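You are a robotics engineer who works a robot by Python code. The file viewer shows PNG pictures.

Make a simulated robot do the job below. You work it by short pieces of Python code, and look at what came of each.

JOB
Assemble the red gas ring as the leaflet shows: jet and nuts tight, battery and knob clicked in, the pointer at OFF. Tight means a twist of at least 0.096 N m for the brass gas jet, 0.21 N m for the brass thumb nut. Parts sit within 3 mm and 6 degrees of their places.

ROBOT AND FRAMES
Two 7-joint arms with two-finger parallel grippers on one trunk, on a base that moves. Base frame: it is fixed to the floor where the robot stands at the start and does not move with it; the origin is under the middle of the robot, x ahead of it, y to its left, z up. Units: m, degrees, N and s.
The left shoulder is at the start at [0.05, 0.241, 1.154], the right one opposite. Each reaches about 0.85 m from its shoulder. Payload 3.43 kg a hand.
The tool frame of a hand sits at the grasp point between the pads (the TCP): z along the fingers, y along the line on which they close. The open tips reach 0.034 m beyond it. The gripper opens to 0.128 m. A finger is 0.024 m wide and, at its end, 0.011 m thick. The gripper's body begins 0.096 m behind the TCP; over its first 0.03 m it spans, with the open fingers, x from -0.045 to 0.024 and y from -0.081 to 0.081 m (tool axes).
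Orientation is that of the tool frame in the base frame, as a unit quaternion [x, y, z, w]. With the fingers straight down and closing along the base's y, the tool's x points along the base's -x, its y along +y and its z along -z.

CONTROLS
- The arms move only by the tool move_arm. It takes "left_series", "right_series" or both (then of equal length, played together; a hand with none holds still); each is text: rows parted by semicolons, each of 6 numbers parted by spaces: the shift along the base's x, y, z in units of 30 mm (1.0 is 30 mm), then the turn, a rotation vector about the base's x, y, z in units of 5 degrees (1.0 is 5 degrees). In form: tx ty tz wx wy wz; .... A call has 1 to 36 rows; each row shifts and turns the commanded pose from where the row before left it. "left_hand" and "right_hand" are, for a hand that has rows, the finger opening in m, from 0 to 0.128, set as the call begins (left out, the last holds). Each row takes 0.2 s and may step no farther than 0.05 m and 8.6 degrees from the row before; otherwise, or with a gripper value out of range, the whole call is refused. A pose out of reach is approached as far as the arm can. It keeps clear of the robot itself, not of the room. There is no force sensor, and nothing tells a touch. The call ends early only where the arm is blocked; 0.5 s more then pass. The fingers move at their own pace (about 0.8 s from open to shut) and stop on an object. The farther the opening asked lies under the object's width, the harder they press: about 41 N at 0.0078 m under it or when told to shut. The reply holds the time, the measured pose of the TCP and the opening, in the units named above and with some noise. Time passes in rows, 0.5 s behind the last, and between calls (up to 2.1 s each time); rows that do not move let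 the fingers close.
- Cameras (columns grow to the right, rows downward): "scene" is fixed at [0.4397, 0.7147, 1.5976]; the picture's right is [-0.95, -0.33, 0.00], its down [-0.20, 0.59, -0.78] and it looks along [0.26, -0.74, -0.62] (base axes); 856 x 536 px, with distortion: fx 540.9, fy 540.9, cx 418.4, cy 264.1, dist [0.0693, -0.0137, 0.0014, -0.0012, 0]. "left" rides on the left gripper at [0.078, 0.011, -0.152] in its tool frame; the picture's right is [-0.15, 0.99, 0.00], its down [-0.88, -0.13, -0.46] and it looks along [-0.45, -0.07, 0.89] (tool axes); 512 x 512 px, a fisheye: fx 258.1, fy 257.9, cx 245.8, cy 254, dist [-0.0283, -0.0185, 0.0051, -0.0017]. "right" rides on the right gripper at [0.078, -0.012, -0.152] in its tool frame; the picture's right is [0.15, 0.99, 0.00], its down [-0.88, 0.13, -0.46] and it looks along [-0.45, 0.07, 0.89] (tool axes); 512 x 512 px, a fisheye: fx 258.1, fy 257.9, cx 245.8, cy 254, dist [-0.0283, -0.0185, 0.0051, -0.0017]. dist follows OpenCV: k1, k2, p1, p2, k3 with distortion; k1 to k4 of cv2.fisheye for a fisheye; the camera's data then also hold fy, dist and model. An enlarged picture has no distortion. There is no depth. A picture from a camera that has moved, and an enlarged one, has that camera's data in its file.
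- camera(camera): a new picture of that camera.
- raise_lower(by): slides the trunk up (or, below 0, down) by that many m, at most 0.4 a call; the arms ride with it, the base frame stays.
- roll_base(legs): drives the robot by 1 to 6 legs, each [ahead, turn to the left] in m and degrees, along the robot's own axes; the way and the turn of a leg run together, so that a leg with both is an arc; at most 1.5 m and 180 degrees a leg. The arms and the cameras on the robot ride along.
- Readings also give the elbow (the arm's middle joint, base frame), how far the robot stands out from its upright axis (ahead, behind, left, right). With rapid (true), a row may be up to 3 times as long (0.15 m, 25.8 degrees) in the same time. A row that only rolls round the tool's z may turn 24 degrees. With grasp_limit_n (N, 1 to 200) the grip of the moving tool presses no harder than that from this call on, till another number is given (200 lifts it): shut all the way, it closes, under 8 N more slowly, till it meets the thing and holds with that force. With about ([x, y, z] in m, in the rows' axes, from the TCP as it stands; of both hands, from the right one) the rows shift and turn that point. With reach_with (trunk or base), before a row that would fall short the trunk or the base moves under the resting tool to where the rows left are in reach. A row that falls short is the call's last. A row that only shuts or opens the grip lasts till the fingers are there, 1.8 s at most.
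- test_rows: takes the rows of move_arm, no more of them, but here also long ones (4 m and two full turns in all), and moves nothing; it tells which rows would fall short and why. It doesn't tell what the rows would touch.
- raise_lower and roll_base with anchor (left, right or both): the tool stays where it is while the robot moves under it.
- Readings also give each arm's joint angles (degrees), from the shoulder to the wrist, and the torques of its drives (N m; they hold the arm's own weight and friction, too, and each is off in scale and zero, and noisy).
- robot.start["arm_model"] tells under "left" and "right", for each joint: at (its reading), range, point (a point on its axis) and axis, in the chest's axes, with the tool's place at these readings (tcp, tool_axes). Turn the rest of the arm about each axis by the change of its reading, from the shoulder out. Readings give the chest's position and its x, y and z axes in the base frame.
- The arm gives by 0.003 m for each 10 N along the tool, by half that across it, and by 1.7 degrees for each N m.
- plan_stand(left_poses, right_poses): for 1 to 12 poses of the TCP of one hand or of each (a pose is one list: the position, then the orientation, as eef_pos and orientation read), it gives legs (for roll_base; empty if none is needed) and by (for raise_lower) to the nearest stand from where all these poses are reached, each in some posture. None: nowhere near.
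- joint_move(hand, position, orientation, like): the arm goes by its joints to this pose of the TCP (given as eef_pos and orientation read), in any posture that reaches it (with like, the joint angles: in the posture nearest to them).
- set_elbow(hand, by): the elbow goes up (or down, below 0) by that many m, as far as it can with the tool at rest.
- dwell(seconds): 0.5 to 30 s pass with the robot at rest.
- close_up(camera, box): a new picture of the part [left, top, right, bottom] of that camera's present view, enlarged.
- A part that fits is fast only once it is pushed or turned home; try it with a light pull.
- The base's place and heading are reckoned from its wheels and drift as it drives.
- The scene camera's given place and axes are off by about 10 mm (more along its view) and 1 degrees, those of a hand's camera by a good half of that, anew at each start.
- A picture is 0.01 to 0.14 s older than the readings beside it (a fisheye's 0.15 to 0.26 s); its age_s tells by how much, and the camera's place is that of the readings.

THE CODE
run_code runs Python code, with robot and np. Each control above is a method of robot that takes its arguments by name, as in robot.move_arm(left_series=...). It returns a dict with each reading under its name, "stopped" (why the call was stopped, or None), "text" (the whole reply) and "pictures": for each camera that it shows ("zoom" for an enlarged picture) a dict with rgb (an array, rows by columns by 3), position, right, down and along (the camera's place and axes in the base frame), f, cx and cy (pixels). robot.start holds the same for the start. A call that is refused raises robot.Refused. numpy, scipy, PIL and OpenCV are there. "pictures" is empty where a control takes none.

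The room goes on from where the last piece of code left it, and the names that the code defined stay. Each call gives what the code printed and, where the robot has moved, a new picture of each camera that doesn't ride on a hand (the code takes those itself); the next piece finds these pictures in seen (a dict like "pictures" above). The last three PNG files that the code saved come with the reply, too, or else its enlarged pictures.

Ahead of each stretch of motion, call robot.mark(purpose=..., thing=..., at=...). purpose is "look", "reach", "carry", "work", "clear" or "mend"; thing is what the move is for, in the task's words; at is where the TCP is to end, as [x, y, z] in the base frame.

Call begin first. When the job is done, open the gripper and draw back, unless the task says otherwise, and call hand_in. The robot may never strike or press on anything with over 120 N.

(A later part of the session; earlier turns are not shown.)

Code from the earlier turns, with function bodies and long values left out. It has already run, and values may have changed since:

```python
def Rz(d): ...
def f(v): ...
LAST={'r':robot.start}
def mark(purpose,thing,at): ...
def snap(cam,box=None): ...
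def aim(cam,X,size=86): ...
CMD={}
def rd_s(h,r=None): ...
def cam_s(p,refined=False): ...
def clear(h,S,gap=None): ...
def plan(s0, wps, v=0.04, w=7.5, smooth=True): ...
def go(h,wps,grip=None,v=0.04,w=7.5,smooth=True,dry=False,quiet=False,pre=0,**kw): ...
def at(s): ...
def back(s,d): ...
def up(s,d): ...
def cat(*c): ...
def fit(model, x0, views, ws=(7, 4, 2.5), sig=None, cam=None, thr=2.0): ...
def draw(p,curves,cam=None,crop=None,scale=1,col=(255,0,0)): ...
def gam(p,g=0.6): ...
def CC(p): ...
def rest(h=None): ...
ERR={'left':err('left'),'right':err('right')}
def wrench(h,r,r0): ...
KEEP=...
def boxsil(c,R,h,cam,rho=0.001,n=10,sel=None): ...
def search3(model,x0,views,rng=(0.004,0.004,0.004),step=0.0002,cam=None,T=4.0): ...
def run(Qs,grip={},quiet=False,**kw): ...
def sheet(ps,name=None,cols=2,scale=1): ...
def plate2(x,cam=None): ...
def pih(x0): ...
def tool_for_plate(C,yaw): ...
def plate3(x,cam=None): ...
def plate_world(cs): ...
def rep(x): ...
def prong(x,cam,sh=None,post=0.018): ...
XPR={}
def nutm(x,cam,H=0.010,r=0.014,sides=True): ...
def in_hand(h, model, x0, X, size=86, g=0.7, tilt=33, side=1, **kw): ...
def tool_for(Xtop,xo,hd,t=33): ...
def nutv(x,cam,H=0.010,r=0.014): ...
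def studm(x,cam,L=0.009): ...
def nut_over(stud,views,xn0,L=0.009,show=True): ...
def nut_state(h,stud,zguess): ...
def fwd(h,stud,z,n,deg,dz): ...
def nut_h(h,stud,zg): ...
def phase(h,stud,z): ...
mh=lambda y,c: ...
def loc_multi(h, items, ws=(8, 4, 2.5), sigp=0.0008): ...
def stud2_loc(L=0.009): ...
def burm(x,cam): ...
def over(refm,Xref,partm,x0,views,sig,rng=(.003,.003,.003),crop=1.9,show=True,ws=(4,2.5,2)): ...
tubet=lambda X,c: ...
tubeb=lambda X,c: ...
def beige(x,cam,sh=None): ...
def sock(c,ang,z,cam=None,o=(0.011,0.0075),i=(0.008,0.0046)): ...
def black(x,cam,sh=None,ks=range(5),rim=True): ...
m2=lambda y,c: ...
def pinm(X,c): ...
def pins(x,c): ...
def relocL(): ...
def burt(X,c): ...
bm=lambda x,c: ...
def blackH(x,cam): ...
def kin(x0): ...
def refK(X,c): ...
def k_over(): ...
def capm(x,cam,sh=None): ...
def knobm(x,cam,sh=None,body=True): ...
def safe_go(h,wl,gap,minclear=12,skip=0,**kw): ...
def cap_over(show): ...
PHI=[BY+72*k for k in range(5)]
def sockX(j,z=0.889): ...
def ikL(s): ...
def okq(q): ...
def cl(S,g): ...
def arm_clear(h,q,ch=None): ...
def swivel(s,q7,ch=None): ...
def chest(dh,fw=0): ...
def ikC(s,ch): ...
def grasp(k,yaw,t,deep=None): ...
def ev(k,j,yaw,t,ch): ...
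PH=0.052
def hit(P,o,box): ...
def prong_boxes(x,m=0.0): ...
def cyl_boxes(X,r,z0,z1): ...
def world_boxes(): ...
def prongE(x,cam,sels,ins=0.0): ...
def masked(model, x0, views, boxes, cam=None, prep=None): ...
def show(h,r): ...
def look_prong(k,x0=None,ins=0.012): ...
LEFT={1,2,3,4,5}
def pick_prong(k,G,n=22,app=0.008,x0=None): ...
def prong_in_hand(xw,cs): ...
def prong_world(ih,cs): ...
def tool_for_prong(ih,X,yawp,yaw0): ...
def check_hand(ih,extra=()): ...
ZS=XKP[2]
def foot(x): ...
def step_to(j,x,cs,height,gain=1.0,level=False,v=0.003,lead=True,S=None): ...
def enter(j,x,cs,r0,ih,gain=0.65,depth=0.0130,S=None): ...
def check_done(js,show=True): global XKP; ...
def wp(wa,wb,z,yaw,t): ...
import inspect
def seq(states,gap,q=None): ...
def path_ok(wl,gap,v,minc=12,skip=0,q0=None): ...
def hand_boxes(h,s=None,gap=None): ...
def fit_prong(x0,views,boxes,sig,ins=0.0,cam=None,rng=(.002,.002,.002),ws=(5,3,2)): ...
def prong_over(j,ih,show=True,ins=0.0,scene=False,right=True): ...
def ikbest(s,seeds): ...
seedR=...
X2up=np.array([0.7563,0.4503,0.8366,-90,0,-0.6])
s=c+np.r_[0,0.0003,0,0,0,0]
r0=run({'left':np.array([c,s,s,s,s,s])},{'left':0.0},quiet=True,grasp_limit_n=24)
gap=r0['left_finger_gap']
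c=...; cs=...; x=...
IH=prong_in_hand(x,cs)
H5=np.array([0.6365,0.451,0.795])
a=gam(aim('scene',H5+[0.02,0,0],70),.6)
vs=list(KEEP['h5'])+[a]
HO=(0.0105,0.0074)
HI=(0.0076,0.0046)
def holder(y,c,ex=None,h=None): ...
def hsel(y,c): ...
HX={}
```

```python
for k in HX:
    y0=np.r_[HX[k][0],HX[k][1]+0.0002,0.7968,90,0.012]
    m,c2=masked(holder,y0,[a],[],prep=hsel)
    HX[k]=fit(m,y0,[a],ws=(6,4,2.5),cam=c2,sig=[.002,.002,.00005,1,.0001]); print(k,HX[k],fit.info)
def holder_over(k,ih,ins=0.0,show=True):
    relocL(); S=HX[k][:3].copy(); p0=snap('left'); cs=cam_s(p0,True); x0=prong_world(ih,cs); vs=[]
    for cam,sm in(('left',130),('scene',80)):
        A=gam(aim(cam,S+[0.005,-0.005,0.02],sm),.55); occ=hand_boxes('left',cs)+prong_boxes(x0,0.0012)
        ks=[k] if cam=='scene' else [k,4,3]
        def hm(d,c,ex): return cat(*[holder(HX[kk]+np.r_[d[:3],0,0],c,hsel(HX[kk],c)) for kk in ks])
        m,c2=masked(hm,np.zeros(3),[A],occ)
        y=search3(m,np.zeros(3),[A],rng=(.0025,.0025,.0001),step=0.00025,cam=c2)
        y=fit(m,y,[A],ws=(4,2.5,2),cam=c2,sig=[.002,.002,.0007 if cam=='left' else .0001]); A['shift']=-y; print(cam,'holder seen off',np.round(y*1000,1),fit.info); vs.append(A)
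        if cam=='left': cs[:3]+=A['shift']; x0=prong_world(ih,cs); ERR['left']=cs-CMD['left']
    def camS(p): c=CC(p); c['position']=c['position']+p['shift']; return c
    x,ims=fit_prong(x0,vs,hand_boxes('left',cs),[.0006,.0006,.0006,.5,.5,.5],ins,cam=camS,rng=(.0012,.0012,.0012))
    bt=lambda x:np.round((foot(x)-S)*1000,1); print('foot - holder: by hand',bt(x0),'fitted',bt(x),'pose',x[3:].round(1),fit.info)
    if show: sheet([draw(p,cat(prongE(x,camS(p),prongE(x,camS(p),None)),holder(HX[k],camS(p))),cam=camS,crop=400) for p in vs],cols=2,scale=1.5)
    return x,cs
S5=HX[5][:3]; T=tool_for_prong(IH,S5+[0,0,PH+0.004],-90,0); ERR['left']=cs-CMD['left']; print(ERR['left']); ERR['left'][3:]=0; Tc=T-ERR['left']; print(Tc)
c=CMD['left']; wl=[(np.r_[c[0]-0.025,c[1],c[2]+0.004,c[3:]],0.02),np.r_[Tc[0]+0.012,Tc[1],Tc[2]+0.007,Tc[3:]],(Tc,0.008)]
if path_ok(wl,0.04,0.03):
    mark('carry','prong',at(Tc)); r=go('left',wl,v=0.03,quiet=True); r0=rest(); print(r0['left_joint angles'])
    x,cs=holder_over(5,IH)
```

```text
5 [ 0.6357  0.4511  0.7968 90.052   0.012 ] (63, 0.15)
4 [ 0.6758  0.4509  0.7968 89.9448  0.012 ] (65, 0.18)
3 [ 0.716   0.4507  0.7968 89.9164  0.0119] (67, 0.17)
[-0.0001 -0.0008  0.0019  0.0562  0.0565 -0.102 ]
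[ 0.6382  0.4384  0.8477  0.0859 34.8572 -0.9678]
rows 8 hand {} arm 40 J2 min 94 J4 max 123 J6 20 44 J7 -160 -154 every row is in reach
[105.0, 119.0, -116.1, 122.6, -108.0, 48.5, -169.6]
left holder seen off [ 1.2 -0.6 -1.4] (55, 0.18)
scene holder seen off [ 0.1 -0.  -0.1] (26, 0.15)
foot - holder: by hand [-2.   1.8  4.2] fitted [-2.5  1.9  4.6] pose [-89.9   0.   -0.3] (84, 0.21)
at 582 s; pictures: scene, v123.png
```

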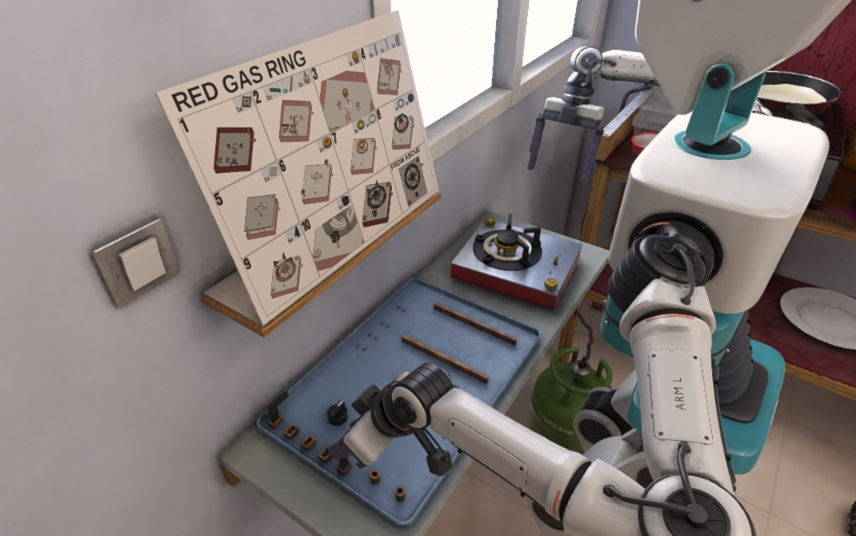

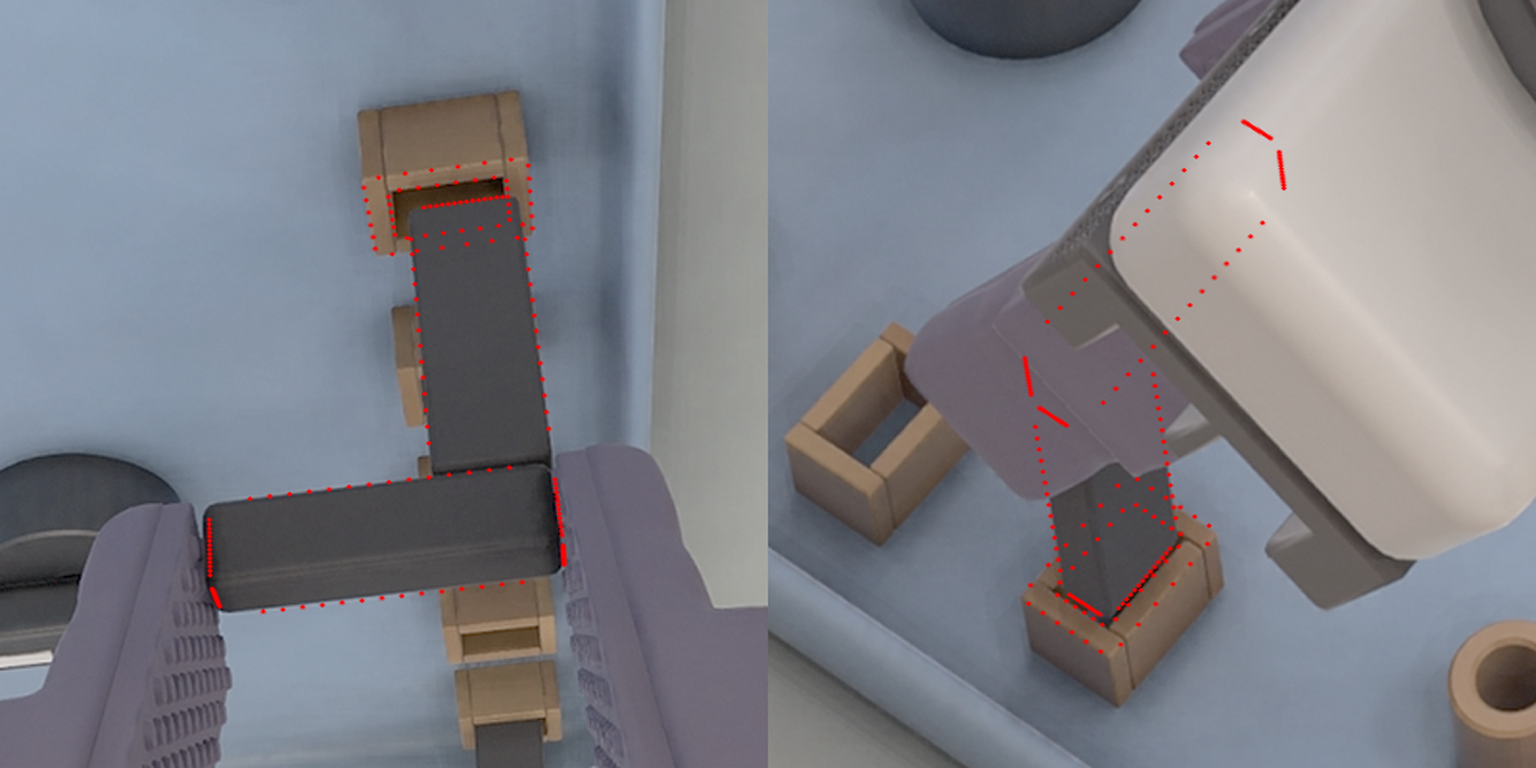

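```python
IH=prong_in_hand(x,cs)
step_to(0,x,cs,0.0019,lead=False,S=S5+[0,-0.0002,0],v=0.002); r0=rest(); print(r0['left_joint angles']); x,cs=holder_over(5,IH)
```

```text
[105.0, 118.2, -116.9, 122.7, -109.0, 47.9, -168.3]
left holder seen off [ 1.5 -0.2 -1.1] (53, 0.18)
scene holder seen off [ 0.1 -0.  -0.1] (43, 0.16)
foot - holder: by hand [ 0.2 -1.6  1.8] fitted [ 0.2 -1.6  2. ] pose [-89.8   0.   -0.5] (87, 0.22)
at 584 s; pictures: scene, v124.png
```

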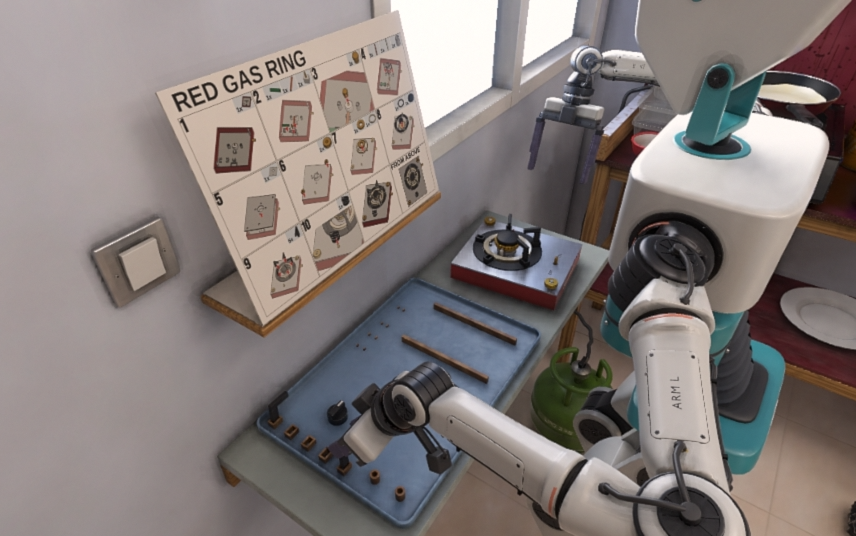

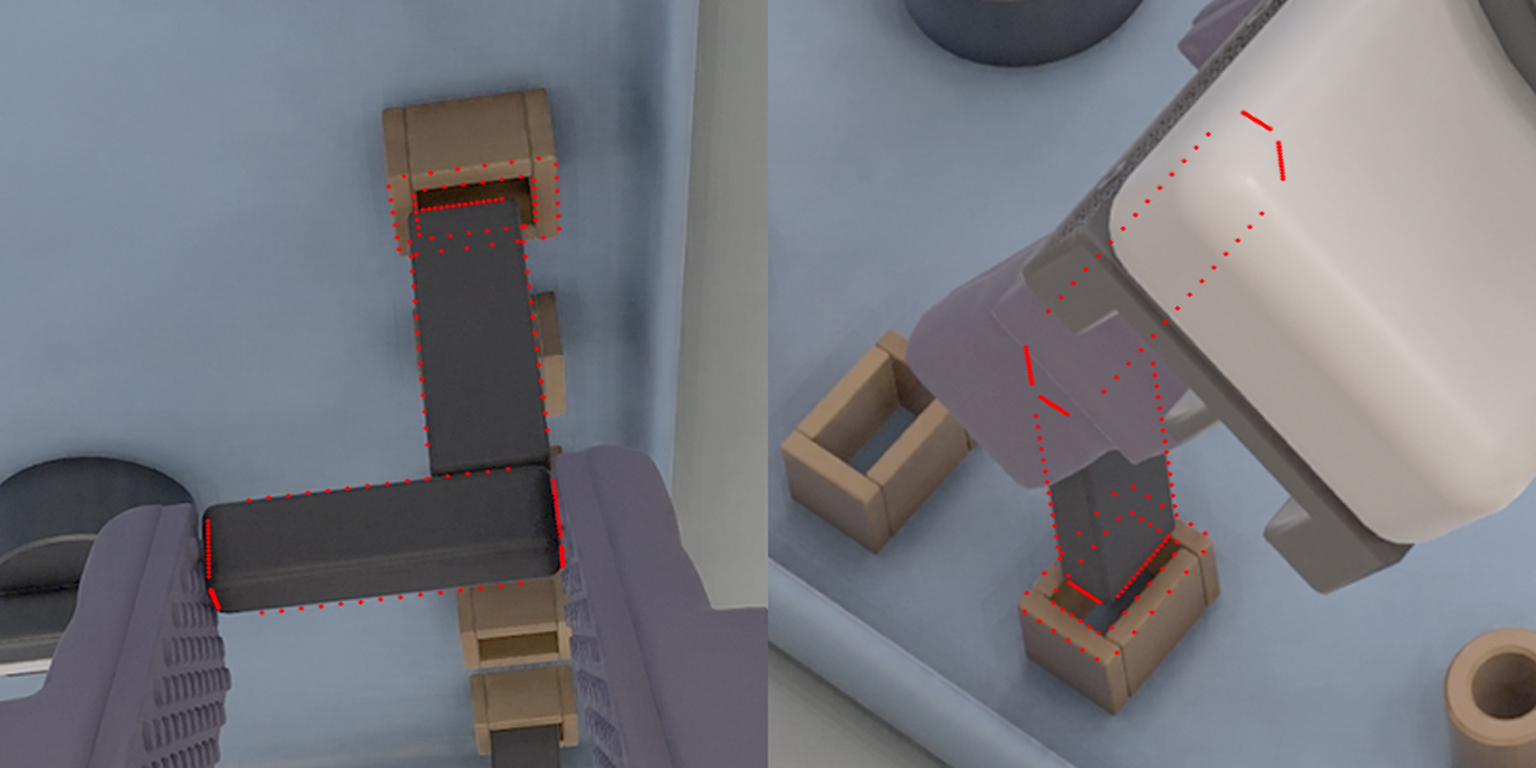

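```python
c=CMD['left']; s1=c+np.r_[-0.0002,0.0010,-0.0003,0,0,0]; s2=up(s1,-0.0045)
mark('carry','prong',at(up(s1,-0.0135)))
e0=(rd_s('left',r0)-c)
r=go('left',[(s1,0.0008),(s2,0.002)],quiet=True); r=rest(); print(wrench('left',r,r0),np.round((rd_s('left',r)-CMD['left']-e0)[:3]*1000,1))
x,cs=holder_over(5,IH,ins=0.005)
```

```text
[ 0.3 -0.7 -5.6] [ 0.1 -0.3  2.6]
left holder seen off [ 0.8 -0.8 -0.8] (57, 0.15)
scene holder seen off [ 0.1 -0.  -0.1] (33, 0.14)
foot - holder: by hand [ 1.2 -0.3 -0.1] fitted [ 0.9 -0.3 -0.3] pose [-89.6   0.2  -0.8] (52, 0.17)
at 585 s; pictures: scene, v125.png
```

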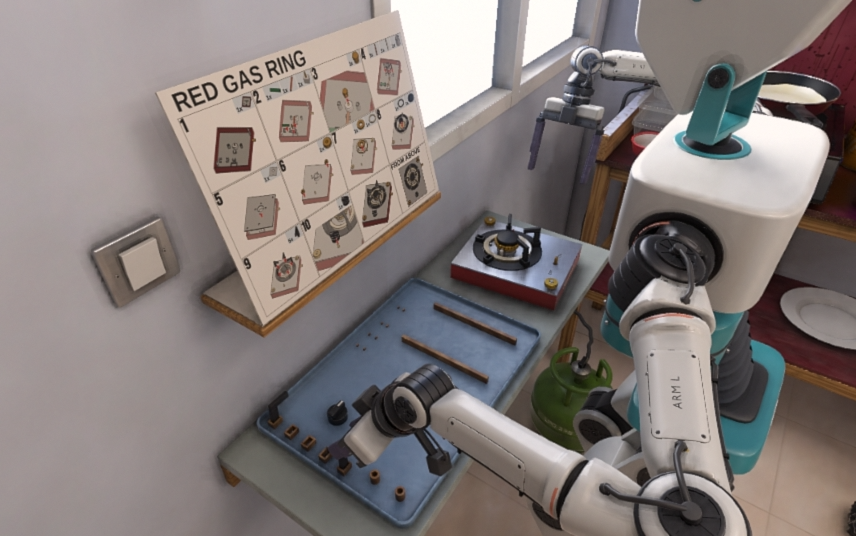

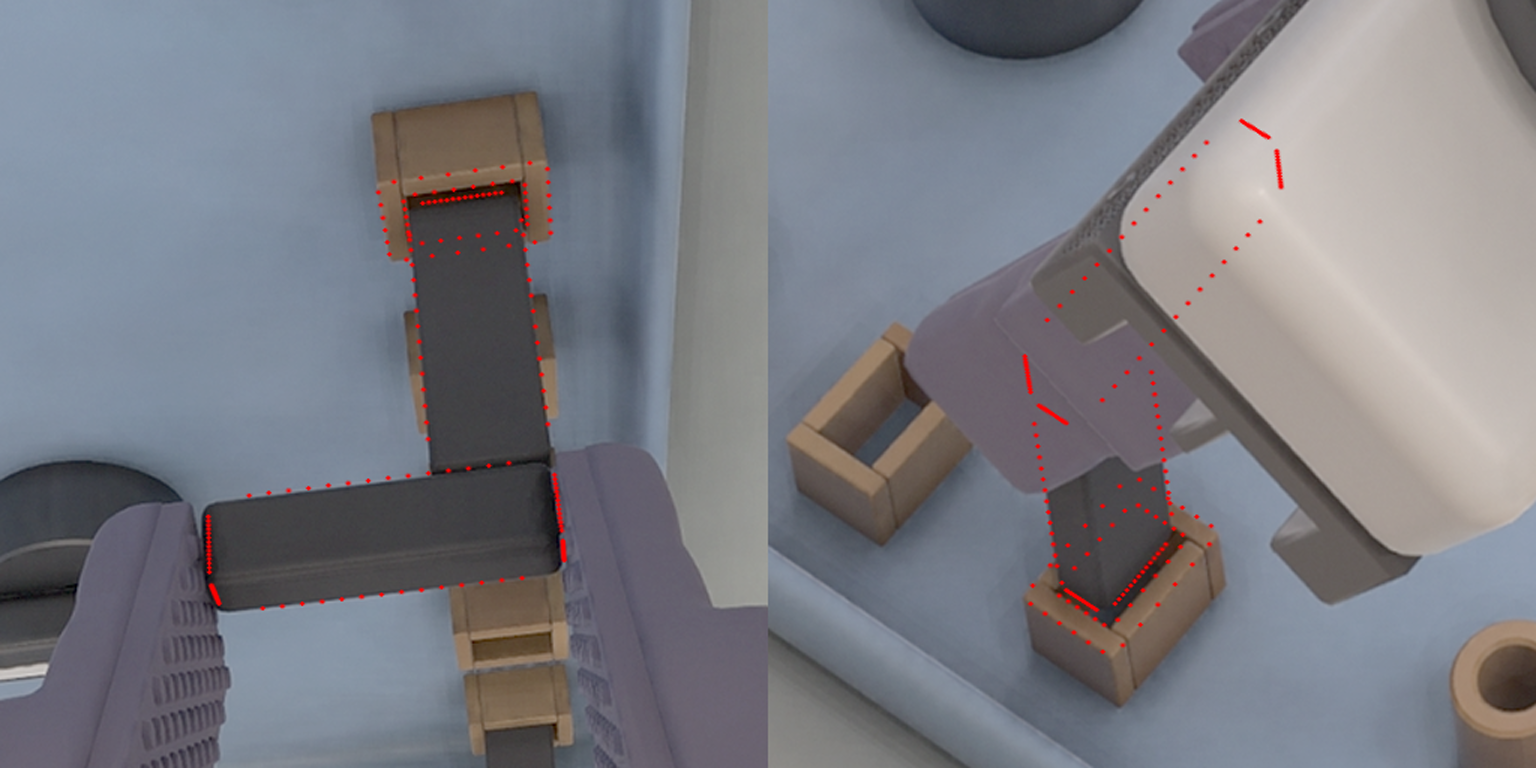

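```python
c=CMD['left']; s1=c+np.r_[-0.0003,0.0,0.0020,0,0,0]; s2=s1+np.r_[-0.0008,0.0001,0,0,0,0]; s3=up(s2,-0.0024)
mark('mend','prong',at(s3))
r=go('left',[(s1,0.0015),(s2,0.0006),(s3,0.0015)],quiet=True,smooth=False); F=wrench('left',r,r0); e=(rd_s('left',r)-CMD['left']-e0)[:3]*1000; print(F,e.round(1))
if F[2]>-2.5 and e[2]<1.8:
    s=up(CMD['left'],-0.0092); mark('carry','prong',at(s)); r=go('left',[s],v=0.0035,quiet=True)
r=rest(); print(wrench('left',r,r0),np.round((rd_s('left',r)-CMD['left']-e0)[:3]*1000,1))
x,cs=holder_over(5,IH,ins=0.013)
```

```text
[ 0.1 -0.4 -1.1] [ 0.5 -0.1 -0.6]
[ 0.1 -0.2 -3.4] [-0.4 -0.4  1.1]
left holder seen off [-0.1 -0.5 -0.1] (58, 0.17)
scene holder seen off [-0.3 -0.1 -0.1] (23, 0.05)
points per view [56, 0]
foot - holder: by hand [  0.4  -0.2 -12.4] fitted [  2.9  -0.  -14. ] pose [-89.7   0.3  -0.3] (55, 0.33)
at 588 s; pictures: scene, v126.png
```

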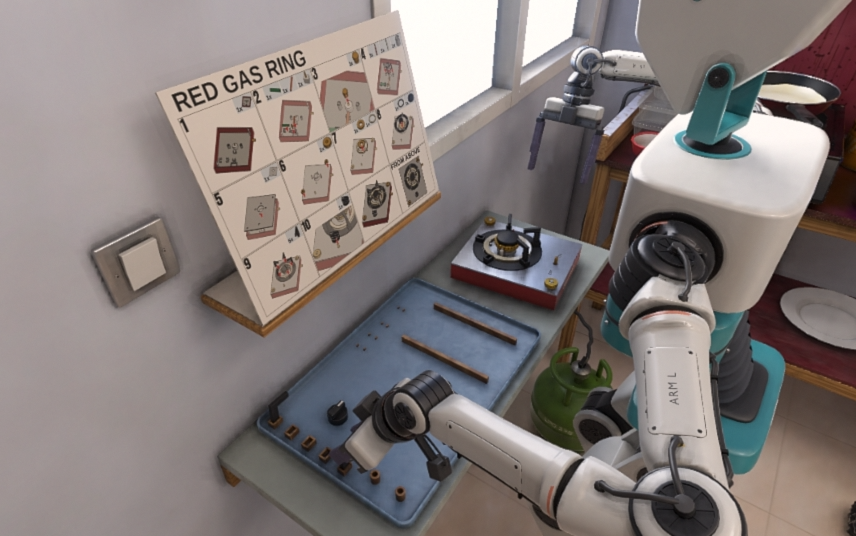

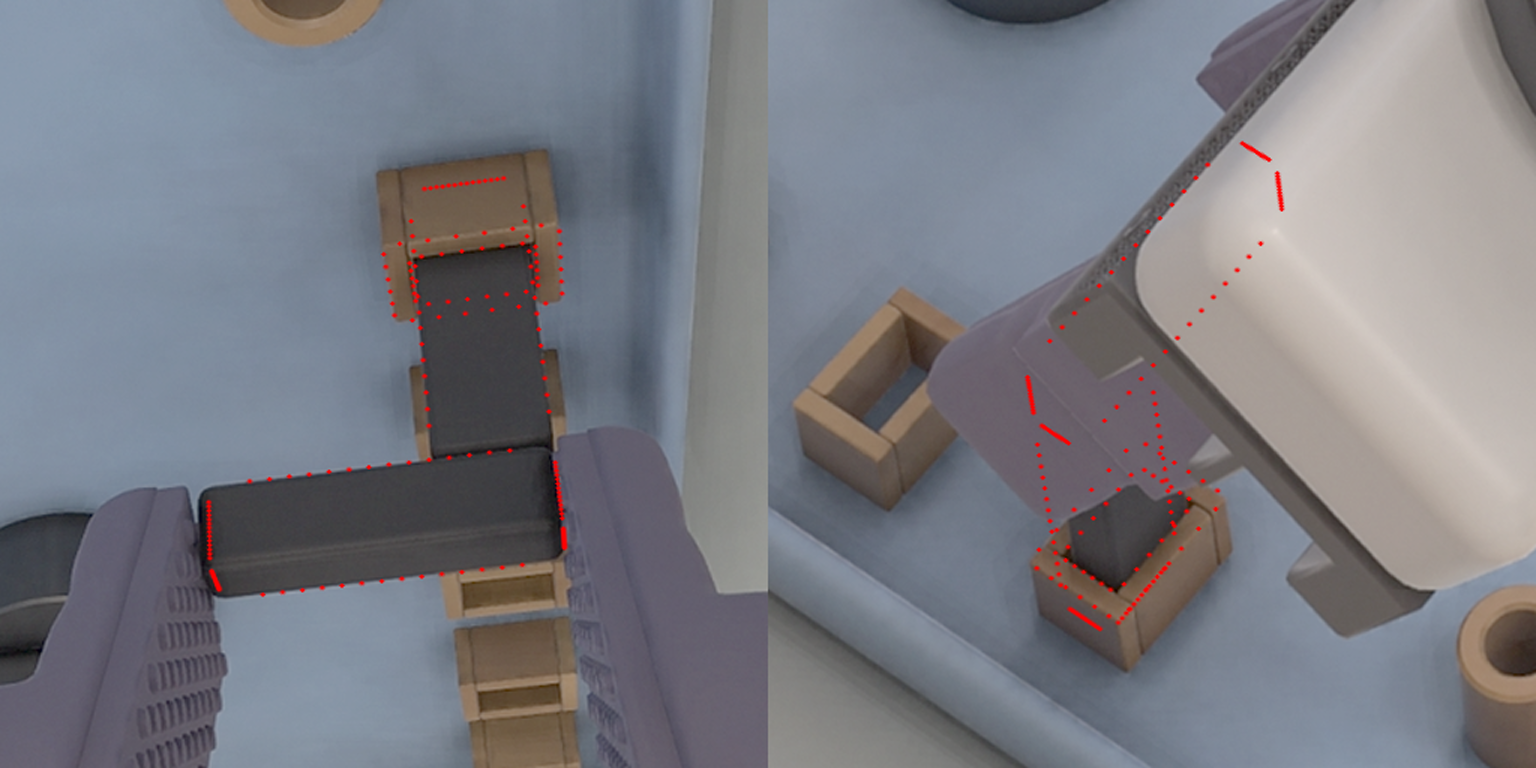

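```python
XPR[6]=np.r_[HX[5][0]+0.0002,HX[5][1]-0.0003,0.8368,-90,0.3,-0.3]
qn=np.array(LAST['r']['left_joint angles'])
for t in(20,28,35,42):
    G=grasp(6,90,t); ih=prong_in_hand(np.r_[XPR[6][:3],-90,0,0],G); T=tool_for_prong(ih,sockX(0,ZS)+[0,0,PH-0.013],PHI[0]+180,10)
    print(t,'pick',clear('left',np.array([G,up(G,.02)]),0.022),ikbest(G,[np.array([100,70,-116,110,-110,80,-70.])]))
    print('   place',T.round(3),clear('left',np.array([T,up(T,.03)]),0.022))
    for o in ikbest(T,seedR[:2]): print('        ',o)
```

```text
20 pick {'shelf': 15, 'leaf1': 19} [(array([  85,   83,  -99,  110, -113,   88,  -58]), np.float64(0.0), array([0.37, 0.48, 1.15]), {'shelf': 34})]
   place [ 0.732 -0.174  0.877  6.568 19.869  2.288] {}
         (array([  98,   -8, -104,   78,  -99,   79,  -83]), np.float64(0.0), array([0.6 , 0.11, 1.19]), {})
         (array([ 100,   -8, -105,   78,  -97,   78,  -83]), np.float64(0.0), array([0.6 , 0.11, 1.2 ]), {})
28 pick {'shelf': 15, 'leaf1': 21} [(array([  86,   79, -102,  112, -119,   93,  -51]), np.float64(0.0), array([0.39, 0.48, 1.14]), {'shelf': 32})]
   place [ 0.732 -0.174  0.879  6.568 27.816  3.203] {}
         (array([  98,   -9, -105,   84, -108,   81,  -75]), np.float64(0.0), array([0.6 , 0.1 , 1.19]), {})
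         (array([ 100,  -10, -107,   84, -105,   79,  -74]), np.float64(0.0), array([0.6, 0.1, 1.2]), {})
35 pick {'shelf': 16, 'leaf1': 26} [(array([  86,   75, -106,  114, -124,   97,  -45]), np.float64(0.0), array([0.41, 0.47, 1.14]), {})]
   place [ 0.732 -0.174  0.88   6.568 34.77   4.004] {}
         (array([  98,  -11, -107,   88, -115,   83,  -68]), np.float64(0.0), array([0.6 , 0.09, 1.19]), {})
         (array([ 101,  -11, -109,   88, -112,   81,  -67]), np.float64(0.0), array([0.59, 0.09, 1.2 ]), {})
42 pick {'shelf': 23, 'leaf1': 36} [(array([  87,   70, -111,  114, -128,  101,  -39]), np.float64(0.0), array([0.44, 0.46, 1.14]), {})]
   place [ 0.732 -0.174  0.881  6.568 41.724  4.804] {}
         (array([  98,  -13, -109,   91, -122,   87,  -62]), np.float64(0.0), array([0.6 , 0.08, 1.19]), {})
         (array([ 100,  -14, -112,   91, -119,   84,  -60]), np.float64(0.0), array([0.59, 0.08, 1.2 ]), {})
at 588 s; pictures: none, as the robot has not moved
```

```python
G=grasp(6,90,38); c=CMD['left']; ERRn=np.array([0.0,0.0,0.0008,0,0,0]); pre=back(G-ERRn,0.024); print(G,pre)
wl=[(up(c,0.024),0.012),[0.632,0.432,0.864,40,26,22],np.r_[pre[0]-0.002,pre[1]-0.004,pre[2]+0.007,82,5,37],(pre,0.01)]
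if path_ok(wl,0.056,0.04):
    mark('clear','prong',at(up(c,0.024)))
    run({'left':np.array([c,up(c,0.0012),up(c,0.0012),up(c,0.0012)])},{'left':0.056},quiet=True)
    Q=plan(CMD['left'],wl,0.04,7.5)
    run({'left':Q[:5]},{'left':None},quiet=True); print(CMD['left'])
    mark('reach','prong',at(G))
    r=run({'left':Q[4:]},{'left':0.022},quiet=True); r=rest()
    print(CMD['left'],r['left_joint angles'],arm_clear('left',np.array(r['left_joint angles'])))
    b=gam(aim('scene',XPR[6][:3]+[0,-0.01,-0.012],90),.55); relocL(); a=gam(aim('left',XPR[6][:3]+[0,-0.01,-0.012],110),.55)
    x,ims=fit_prong(XPR[6],[a,b],hand_boxes('left'),[.002,.003,.001,2,3,3],0.013,rng=(.002,.003,.001)); print(x,fit.info); sheet(ims,cols=2,scale=1.5)
```

```text
[ 0.6359  0.4478  0.8282 90.      0.     38.    ] [ 0.6359  0.433   0.8463 90.      0.     38.    ]
rows 19 hand {'shelf': 19, 'leaf1': 30} arm 37 J2 min 73 J4 max 134 J6 32 107 J7 -163 -45 every row is in reach
[ 0.6381  0.4365  0.8563  7.0961 33.3016  3.0661]
[ 0.6359  0.433   0.8463 90.      0.     38.    ] [98.1, 70.4, -118.5, 116.0, -121.5, 99.4, -39.3] ({'shelf': 35}, array([0.4345, 0.4637, 1.1629]))
[  0.6352   0.4505   0.8363 -90.0821  -0.1141  -0.7585] (141, 0.21)
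at 594 s; pictures: scene, v127.png
```

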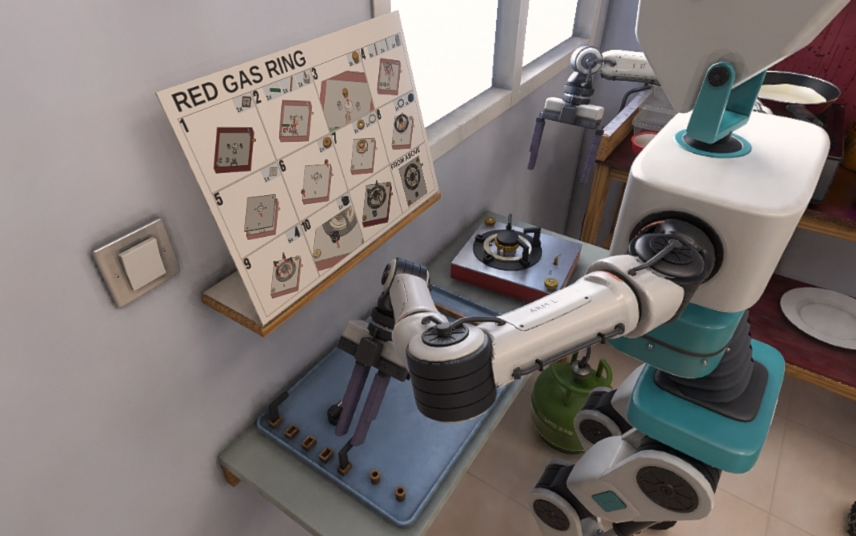

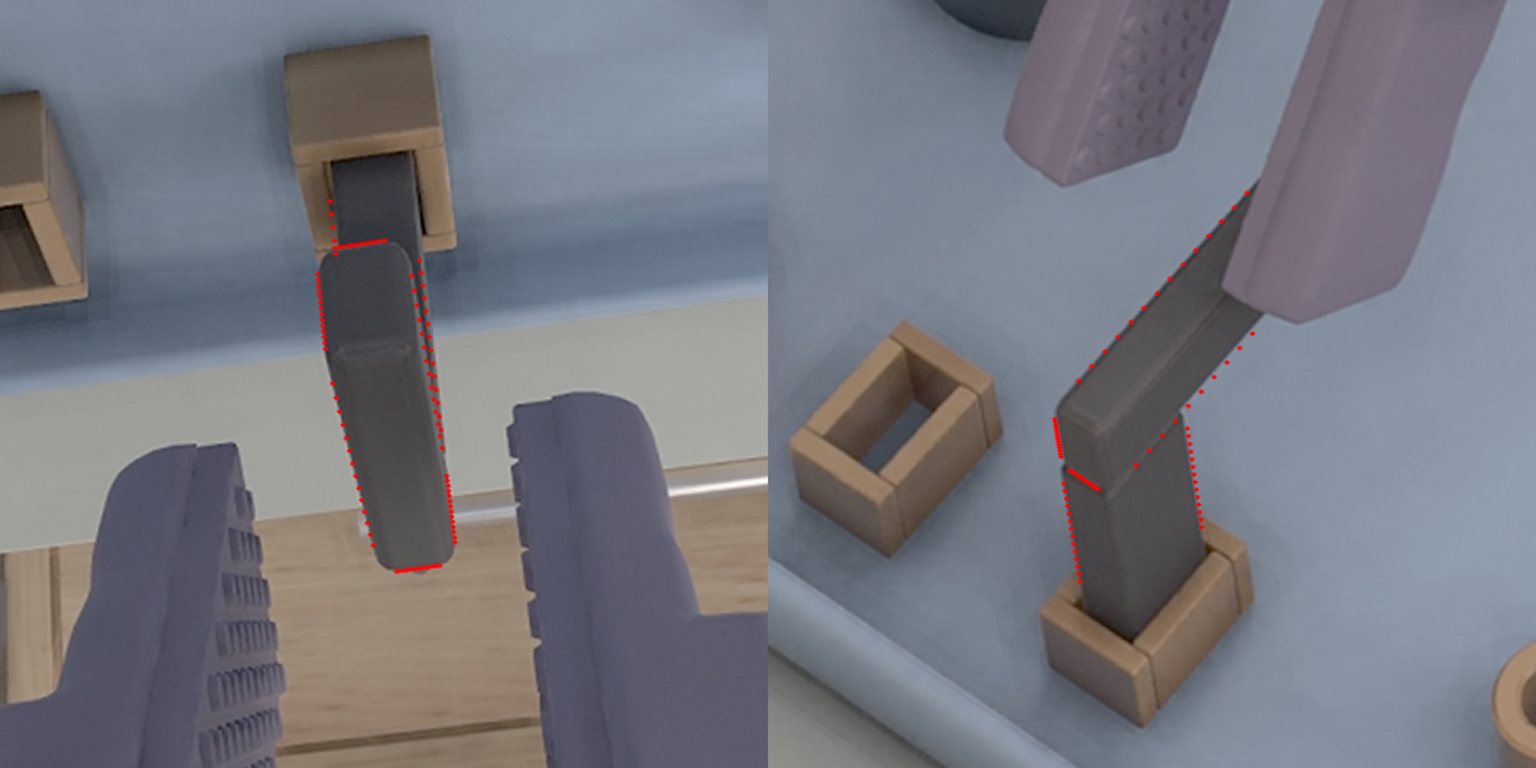

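```python
xs,_=fit_prong(XPR[6],[b],hand_boxes('left'),[.001,.001,.00005,1,1.5,1.5],0.013,rng=None); print(xs,fit.info); XPR[6]=xs
cs,ims=look_prong(6); G=grasp(6,90,38)
cs,r0,ims=pick_prong(6,G)
IH=prong_in_hand(np.r_[XPR[6][:3],-90,XPR[6][4],0],cs)
gap=r0['left_finger_gap']
if 0.005<gap<0.010:
    mark('carry','prong',at(up(CMD['left'],0.02)))
    c=CMD['left']; r=go('left',[(up(c,0.014),0.005),(up(c,0.024)+np.r_[-0.001,-0.002,0,0,0,0],0.008)],quiet=True); r=rest(); print(wrench('left',r,r0),r['left_finger_gap'])
    x,cs,ims=check_hand(IH,['scene']); sheet(ims,cols=2,scale=1.5)
```

```text
[  0.6349   0.4506   0.8368 -89.0297   1.0335  -0.2779] (67, 0.21)
scene: moved [ 0.1 -0.   0.   0.1 -0.   0. ] (68, 0.16)
hand: seen off [ 0.3  0.5 -0.4 -1.   0.   0. ] (73, 0.16)
true-cmd [-0.3  0.2 -0.2  1.   0.   0. ]
scene: moved [ 0.1 -0.   0.  -0.1 -0.   0.2] (59, 0.15)
hand: seen off [-0.1 -0.6 -0.2 -0.8 -0.9  0.2] (83, 0.08)
true-cmd [ 0.5  0.3 -0.2  0.9  0.   0.1]
off [ 0.9  0.1 -0. ]
gap 0.0071
[ 0.4 -0.3  0.5] 0.0071
in hand moved [-0.2  0.  -0.2  1.  -0.6 -1.3] (140, 0.41) pose [-89.6   0.3  -0.9]
at 600 s; pictures: scene, v128.png
```

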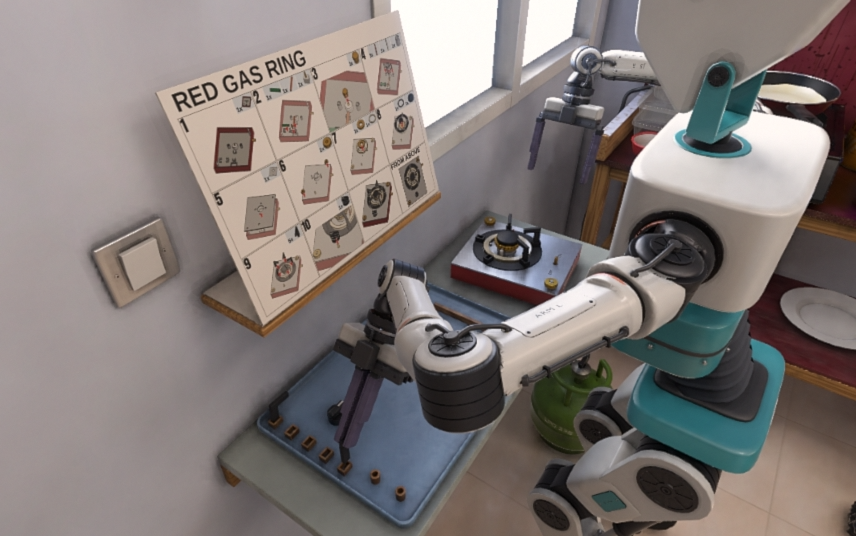

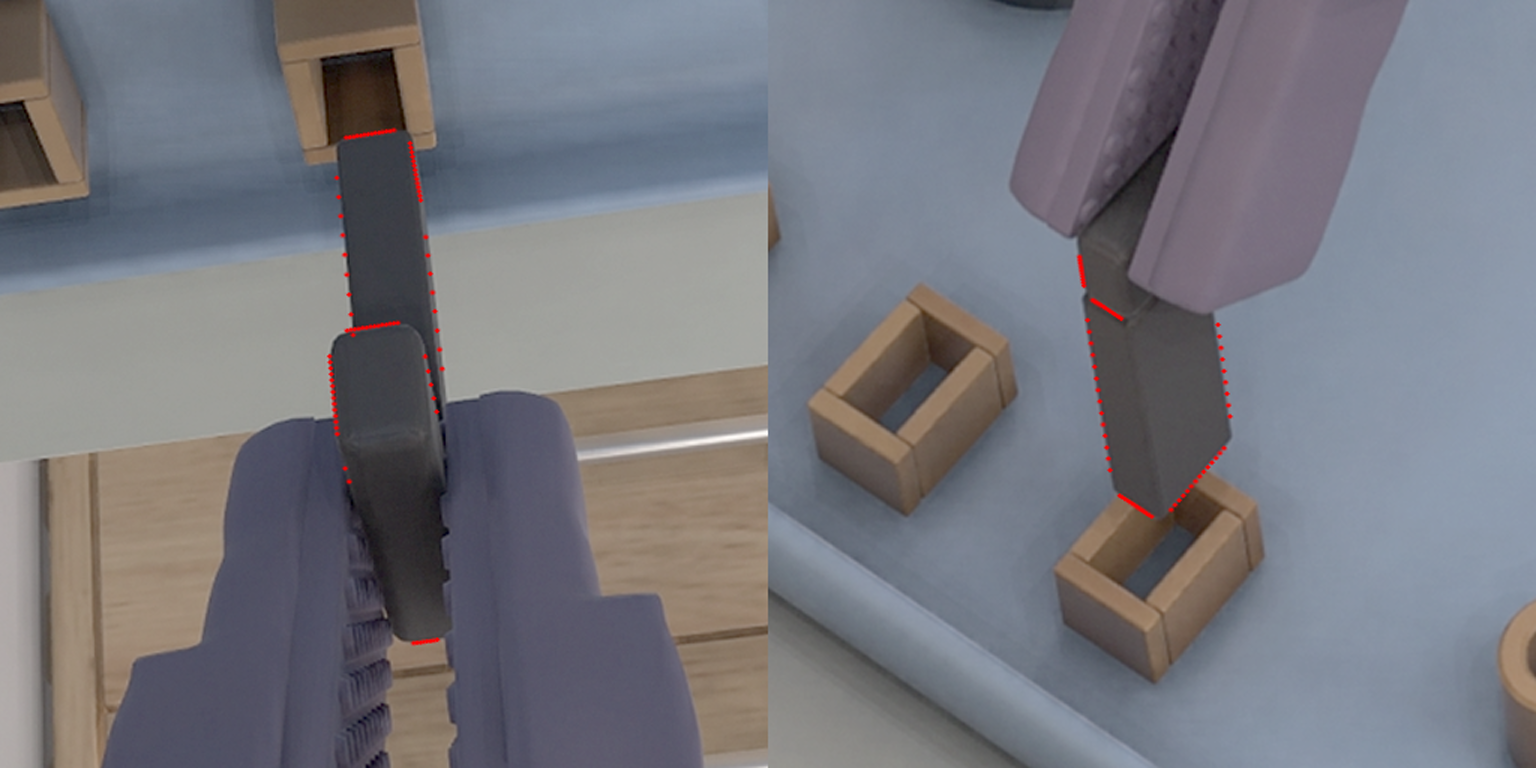

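```python
IH=prong_in_hand(x,cs); J=0
S=sockX(J,ZS); T=tool_for_prong(IH,S+[0,0,PH+0.006],PHI[J]+180,6); print(S,T)
ERR['left']=np.array([-0.0005,0.0,0.0005,0,0,0]); Tc=T-ERR['left']
wl=[([0.64,0.42,0.872,85,3,38],0.025),wp(0.605,0.16,0.89,66,38),wp(0.60,0.0,0.905,38,38),np.r_[Tc[:3]+[0.0,0.045,0.014],14,Tc[4]-1,Tc[5]+4],np.r_[Tc[:3]+[0,0.006,0.006],Tc[3:]],(Tc,0.008)]
if path_ok(wl,0.008,0.042):
    mark('carry','prong',at(Tc)); r=go('left',wl,v=0.042,quiet=True); r0=rest(); print(r0['left_joint angles'],r0['left_finger_gap'],arm_clear('left',np.array(r0['left_joint angles'])))
    x,cs=prong_over(J,IH,scene=True)
```

```text
[ 0.7345 -0.1739  0.8503] [ 0.7316 -0.1742  0.8998  6.0323 37.4035  4.7511]
rows 20 hand {'shelf': 17, 'leaf1': 29} arm 36 J2 min -12 J4 max 127 J6 83 105 J7 -66 -41 every row is in reach
[97.7, -10.8, -104.3, 89.1, -117.7, 87.7, -68.5] 0.0071 ({}, array([0.5985, 0.0937, 1.1908]))
0.98 [2 2] stud2 280.4 256.3 r 2.98 (46, 0.05)
left ring seen off [ 0.2  0.5 -0.2] yaw 0.01 (134, 0.26)
right ring seen off [ 0.4  1.4 -1.3] yaw -0.05 (153, 0.37)
scene ring seen off [ 0.1 -0.2 -0.2] yaw 0.02 (283, 0.2)
foot - socket (radial, tangential, up): by hand [ 0.4 -1.   5.2] fitted [-0.1 -0.6  5.7] yaw off -0.8 tilt [ 0.7 -0.1] (157, 0.3)
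at 605 s; pictures: scene, v129.png
```

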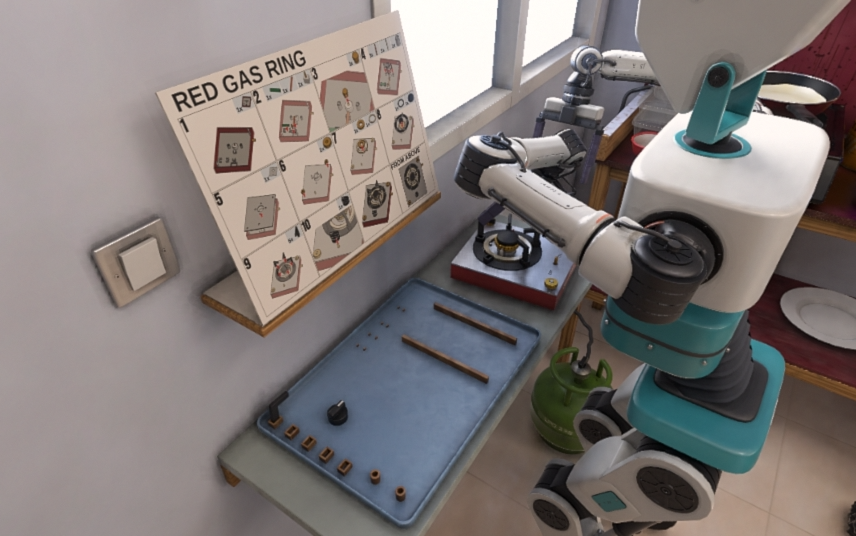

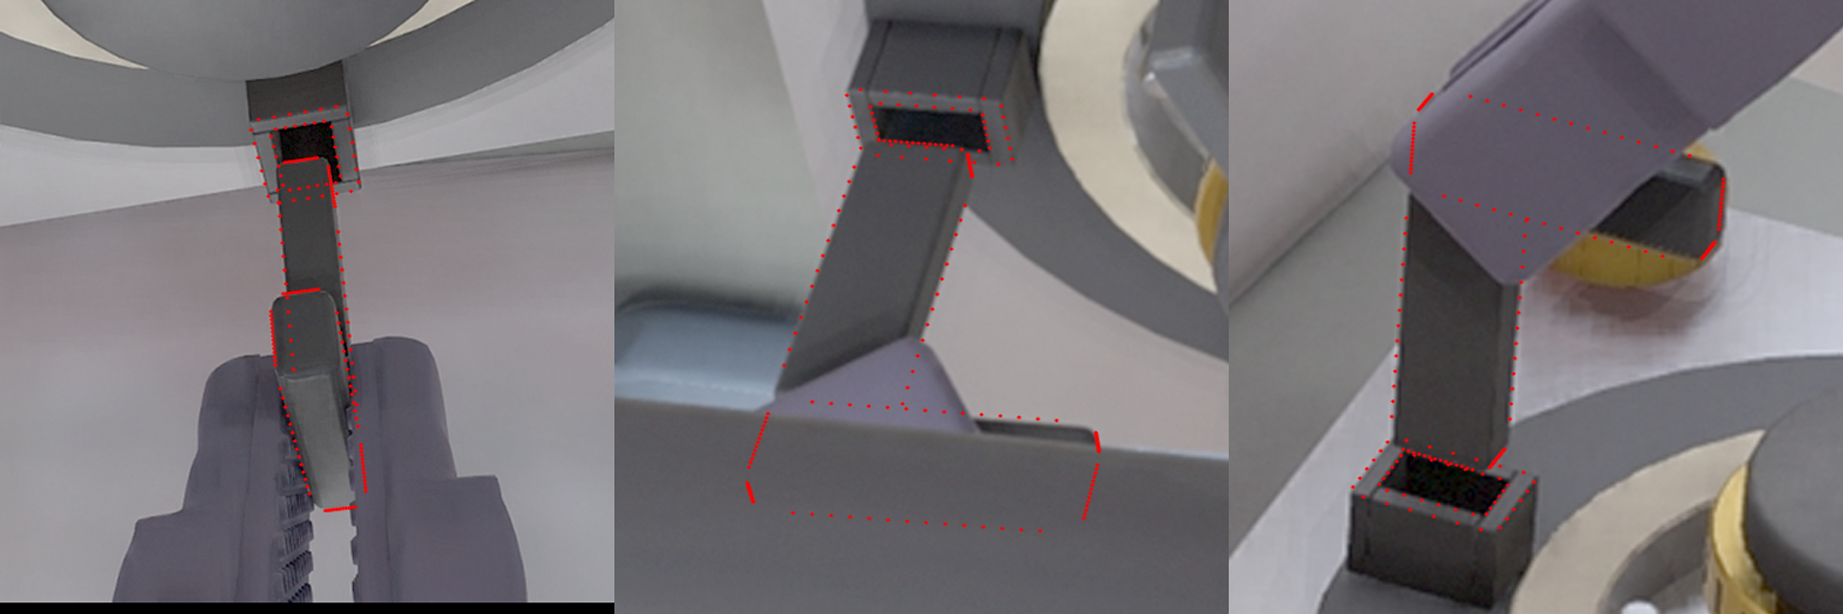

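```python
IH=prong_in_hand(x,cs)
step_to(J,x,cs,0.0015,gain=0.7,lead=False); r0=rest(); x,cs=prong_over(J,IH,scene=True)
```

```text
0.97 [2 2] stud2 280.4 256.3 r 2.99 (47, 0.06)
left ring seen off [ 0.6 -0.3 -0. ] yaw 0.09 (130, 0.21)
right ring seen off [ 0.4  1.3 -1.2] yaw -0.02 (145, 0.38)
scene ring seen off [ 0.1 -0.2 -0.2] yaw 0.02 (270, 0.21)
foot - socket (radial, tangential, up): by hand [ 0.3 -0.2  1.8] fitted [0.3 0.  1.5] yaw off -0.7 tilt [1.  0.2] (176, 0.33)
at 607 s; pictures: scene, v130.png
```

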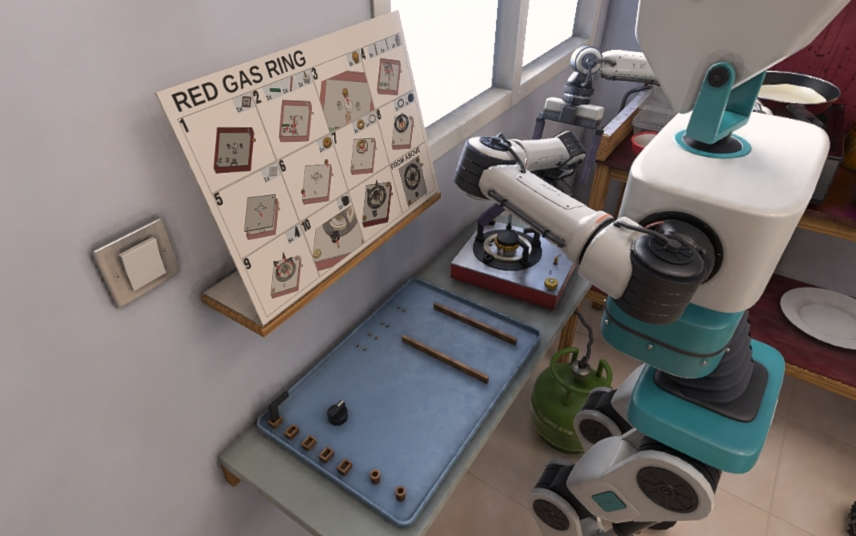

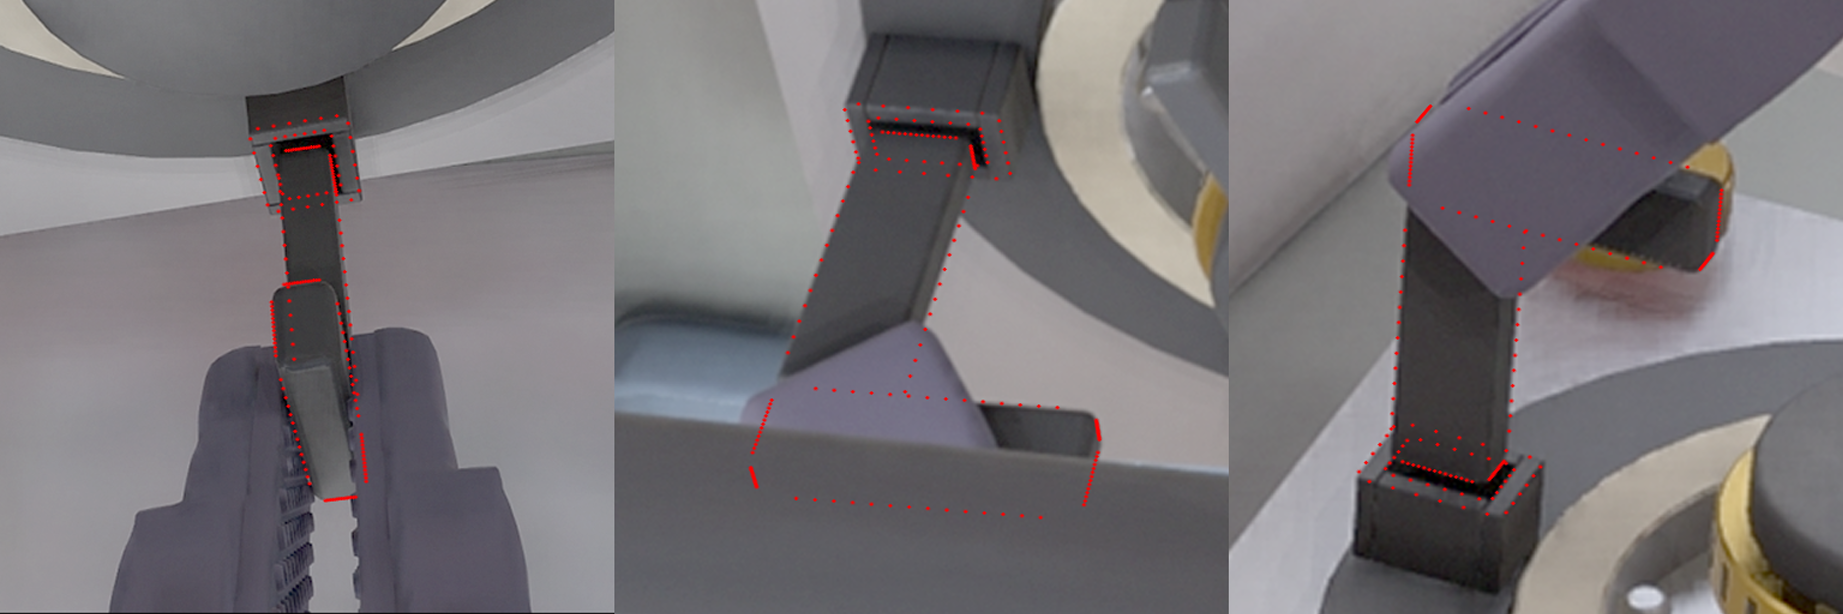

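```python
mark('work','prong',at(up(CMD['left'],-0.015)))
ok=enter(J,x,cs,r0,IH,gain=0.9,depth=0.0138,S=sockX(J,ZS)-Rz(PHI[J])@[0.0003,0,0]); print(ok)
x,cs=prong_over(J,IH,ins=0.014 if ok else 0,scene=True)
```

```text
enter F [-0.8 -0.3  0.7] lag 1.6
seat F [-0.2 -0.9 -3.7] lag 2.4
True
0.97 [2 2] stud2 279.5 255.6 r 3.0 (49, 0.04)
left ring seen off [0.2 0.2 0.4] yaw 0.05 (128, 0.23)
right ring seen off [ 0.4  1.8 -1.8] yaw 0.06 (119, 0.28)
scene ring seen off [ 0.1 -0.2 -0.2] yaw 0.03 (258, 0.2)
foot - socket (radial, tangential, up): by hand [ -0.3  -0.3 -12.3] fitted [ -0.1  -0.6 -12.5] yaw off -1.2 tilt [ 0.6 -0.4] (106, 0.28)
at 610 s; pictures: scene, v131.png
```

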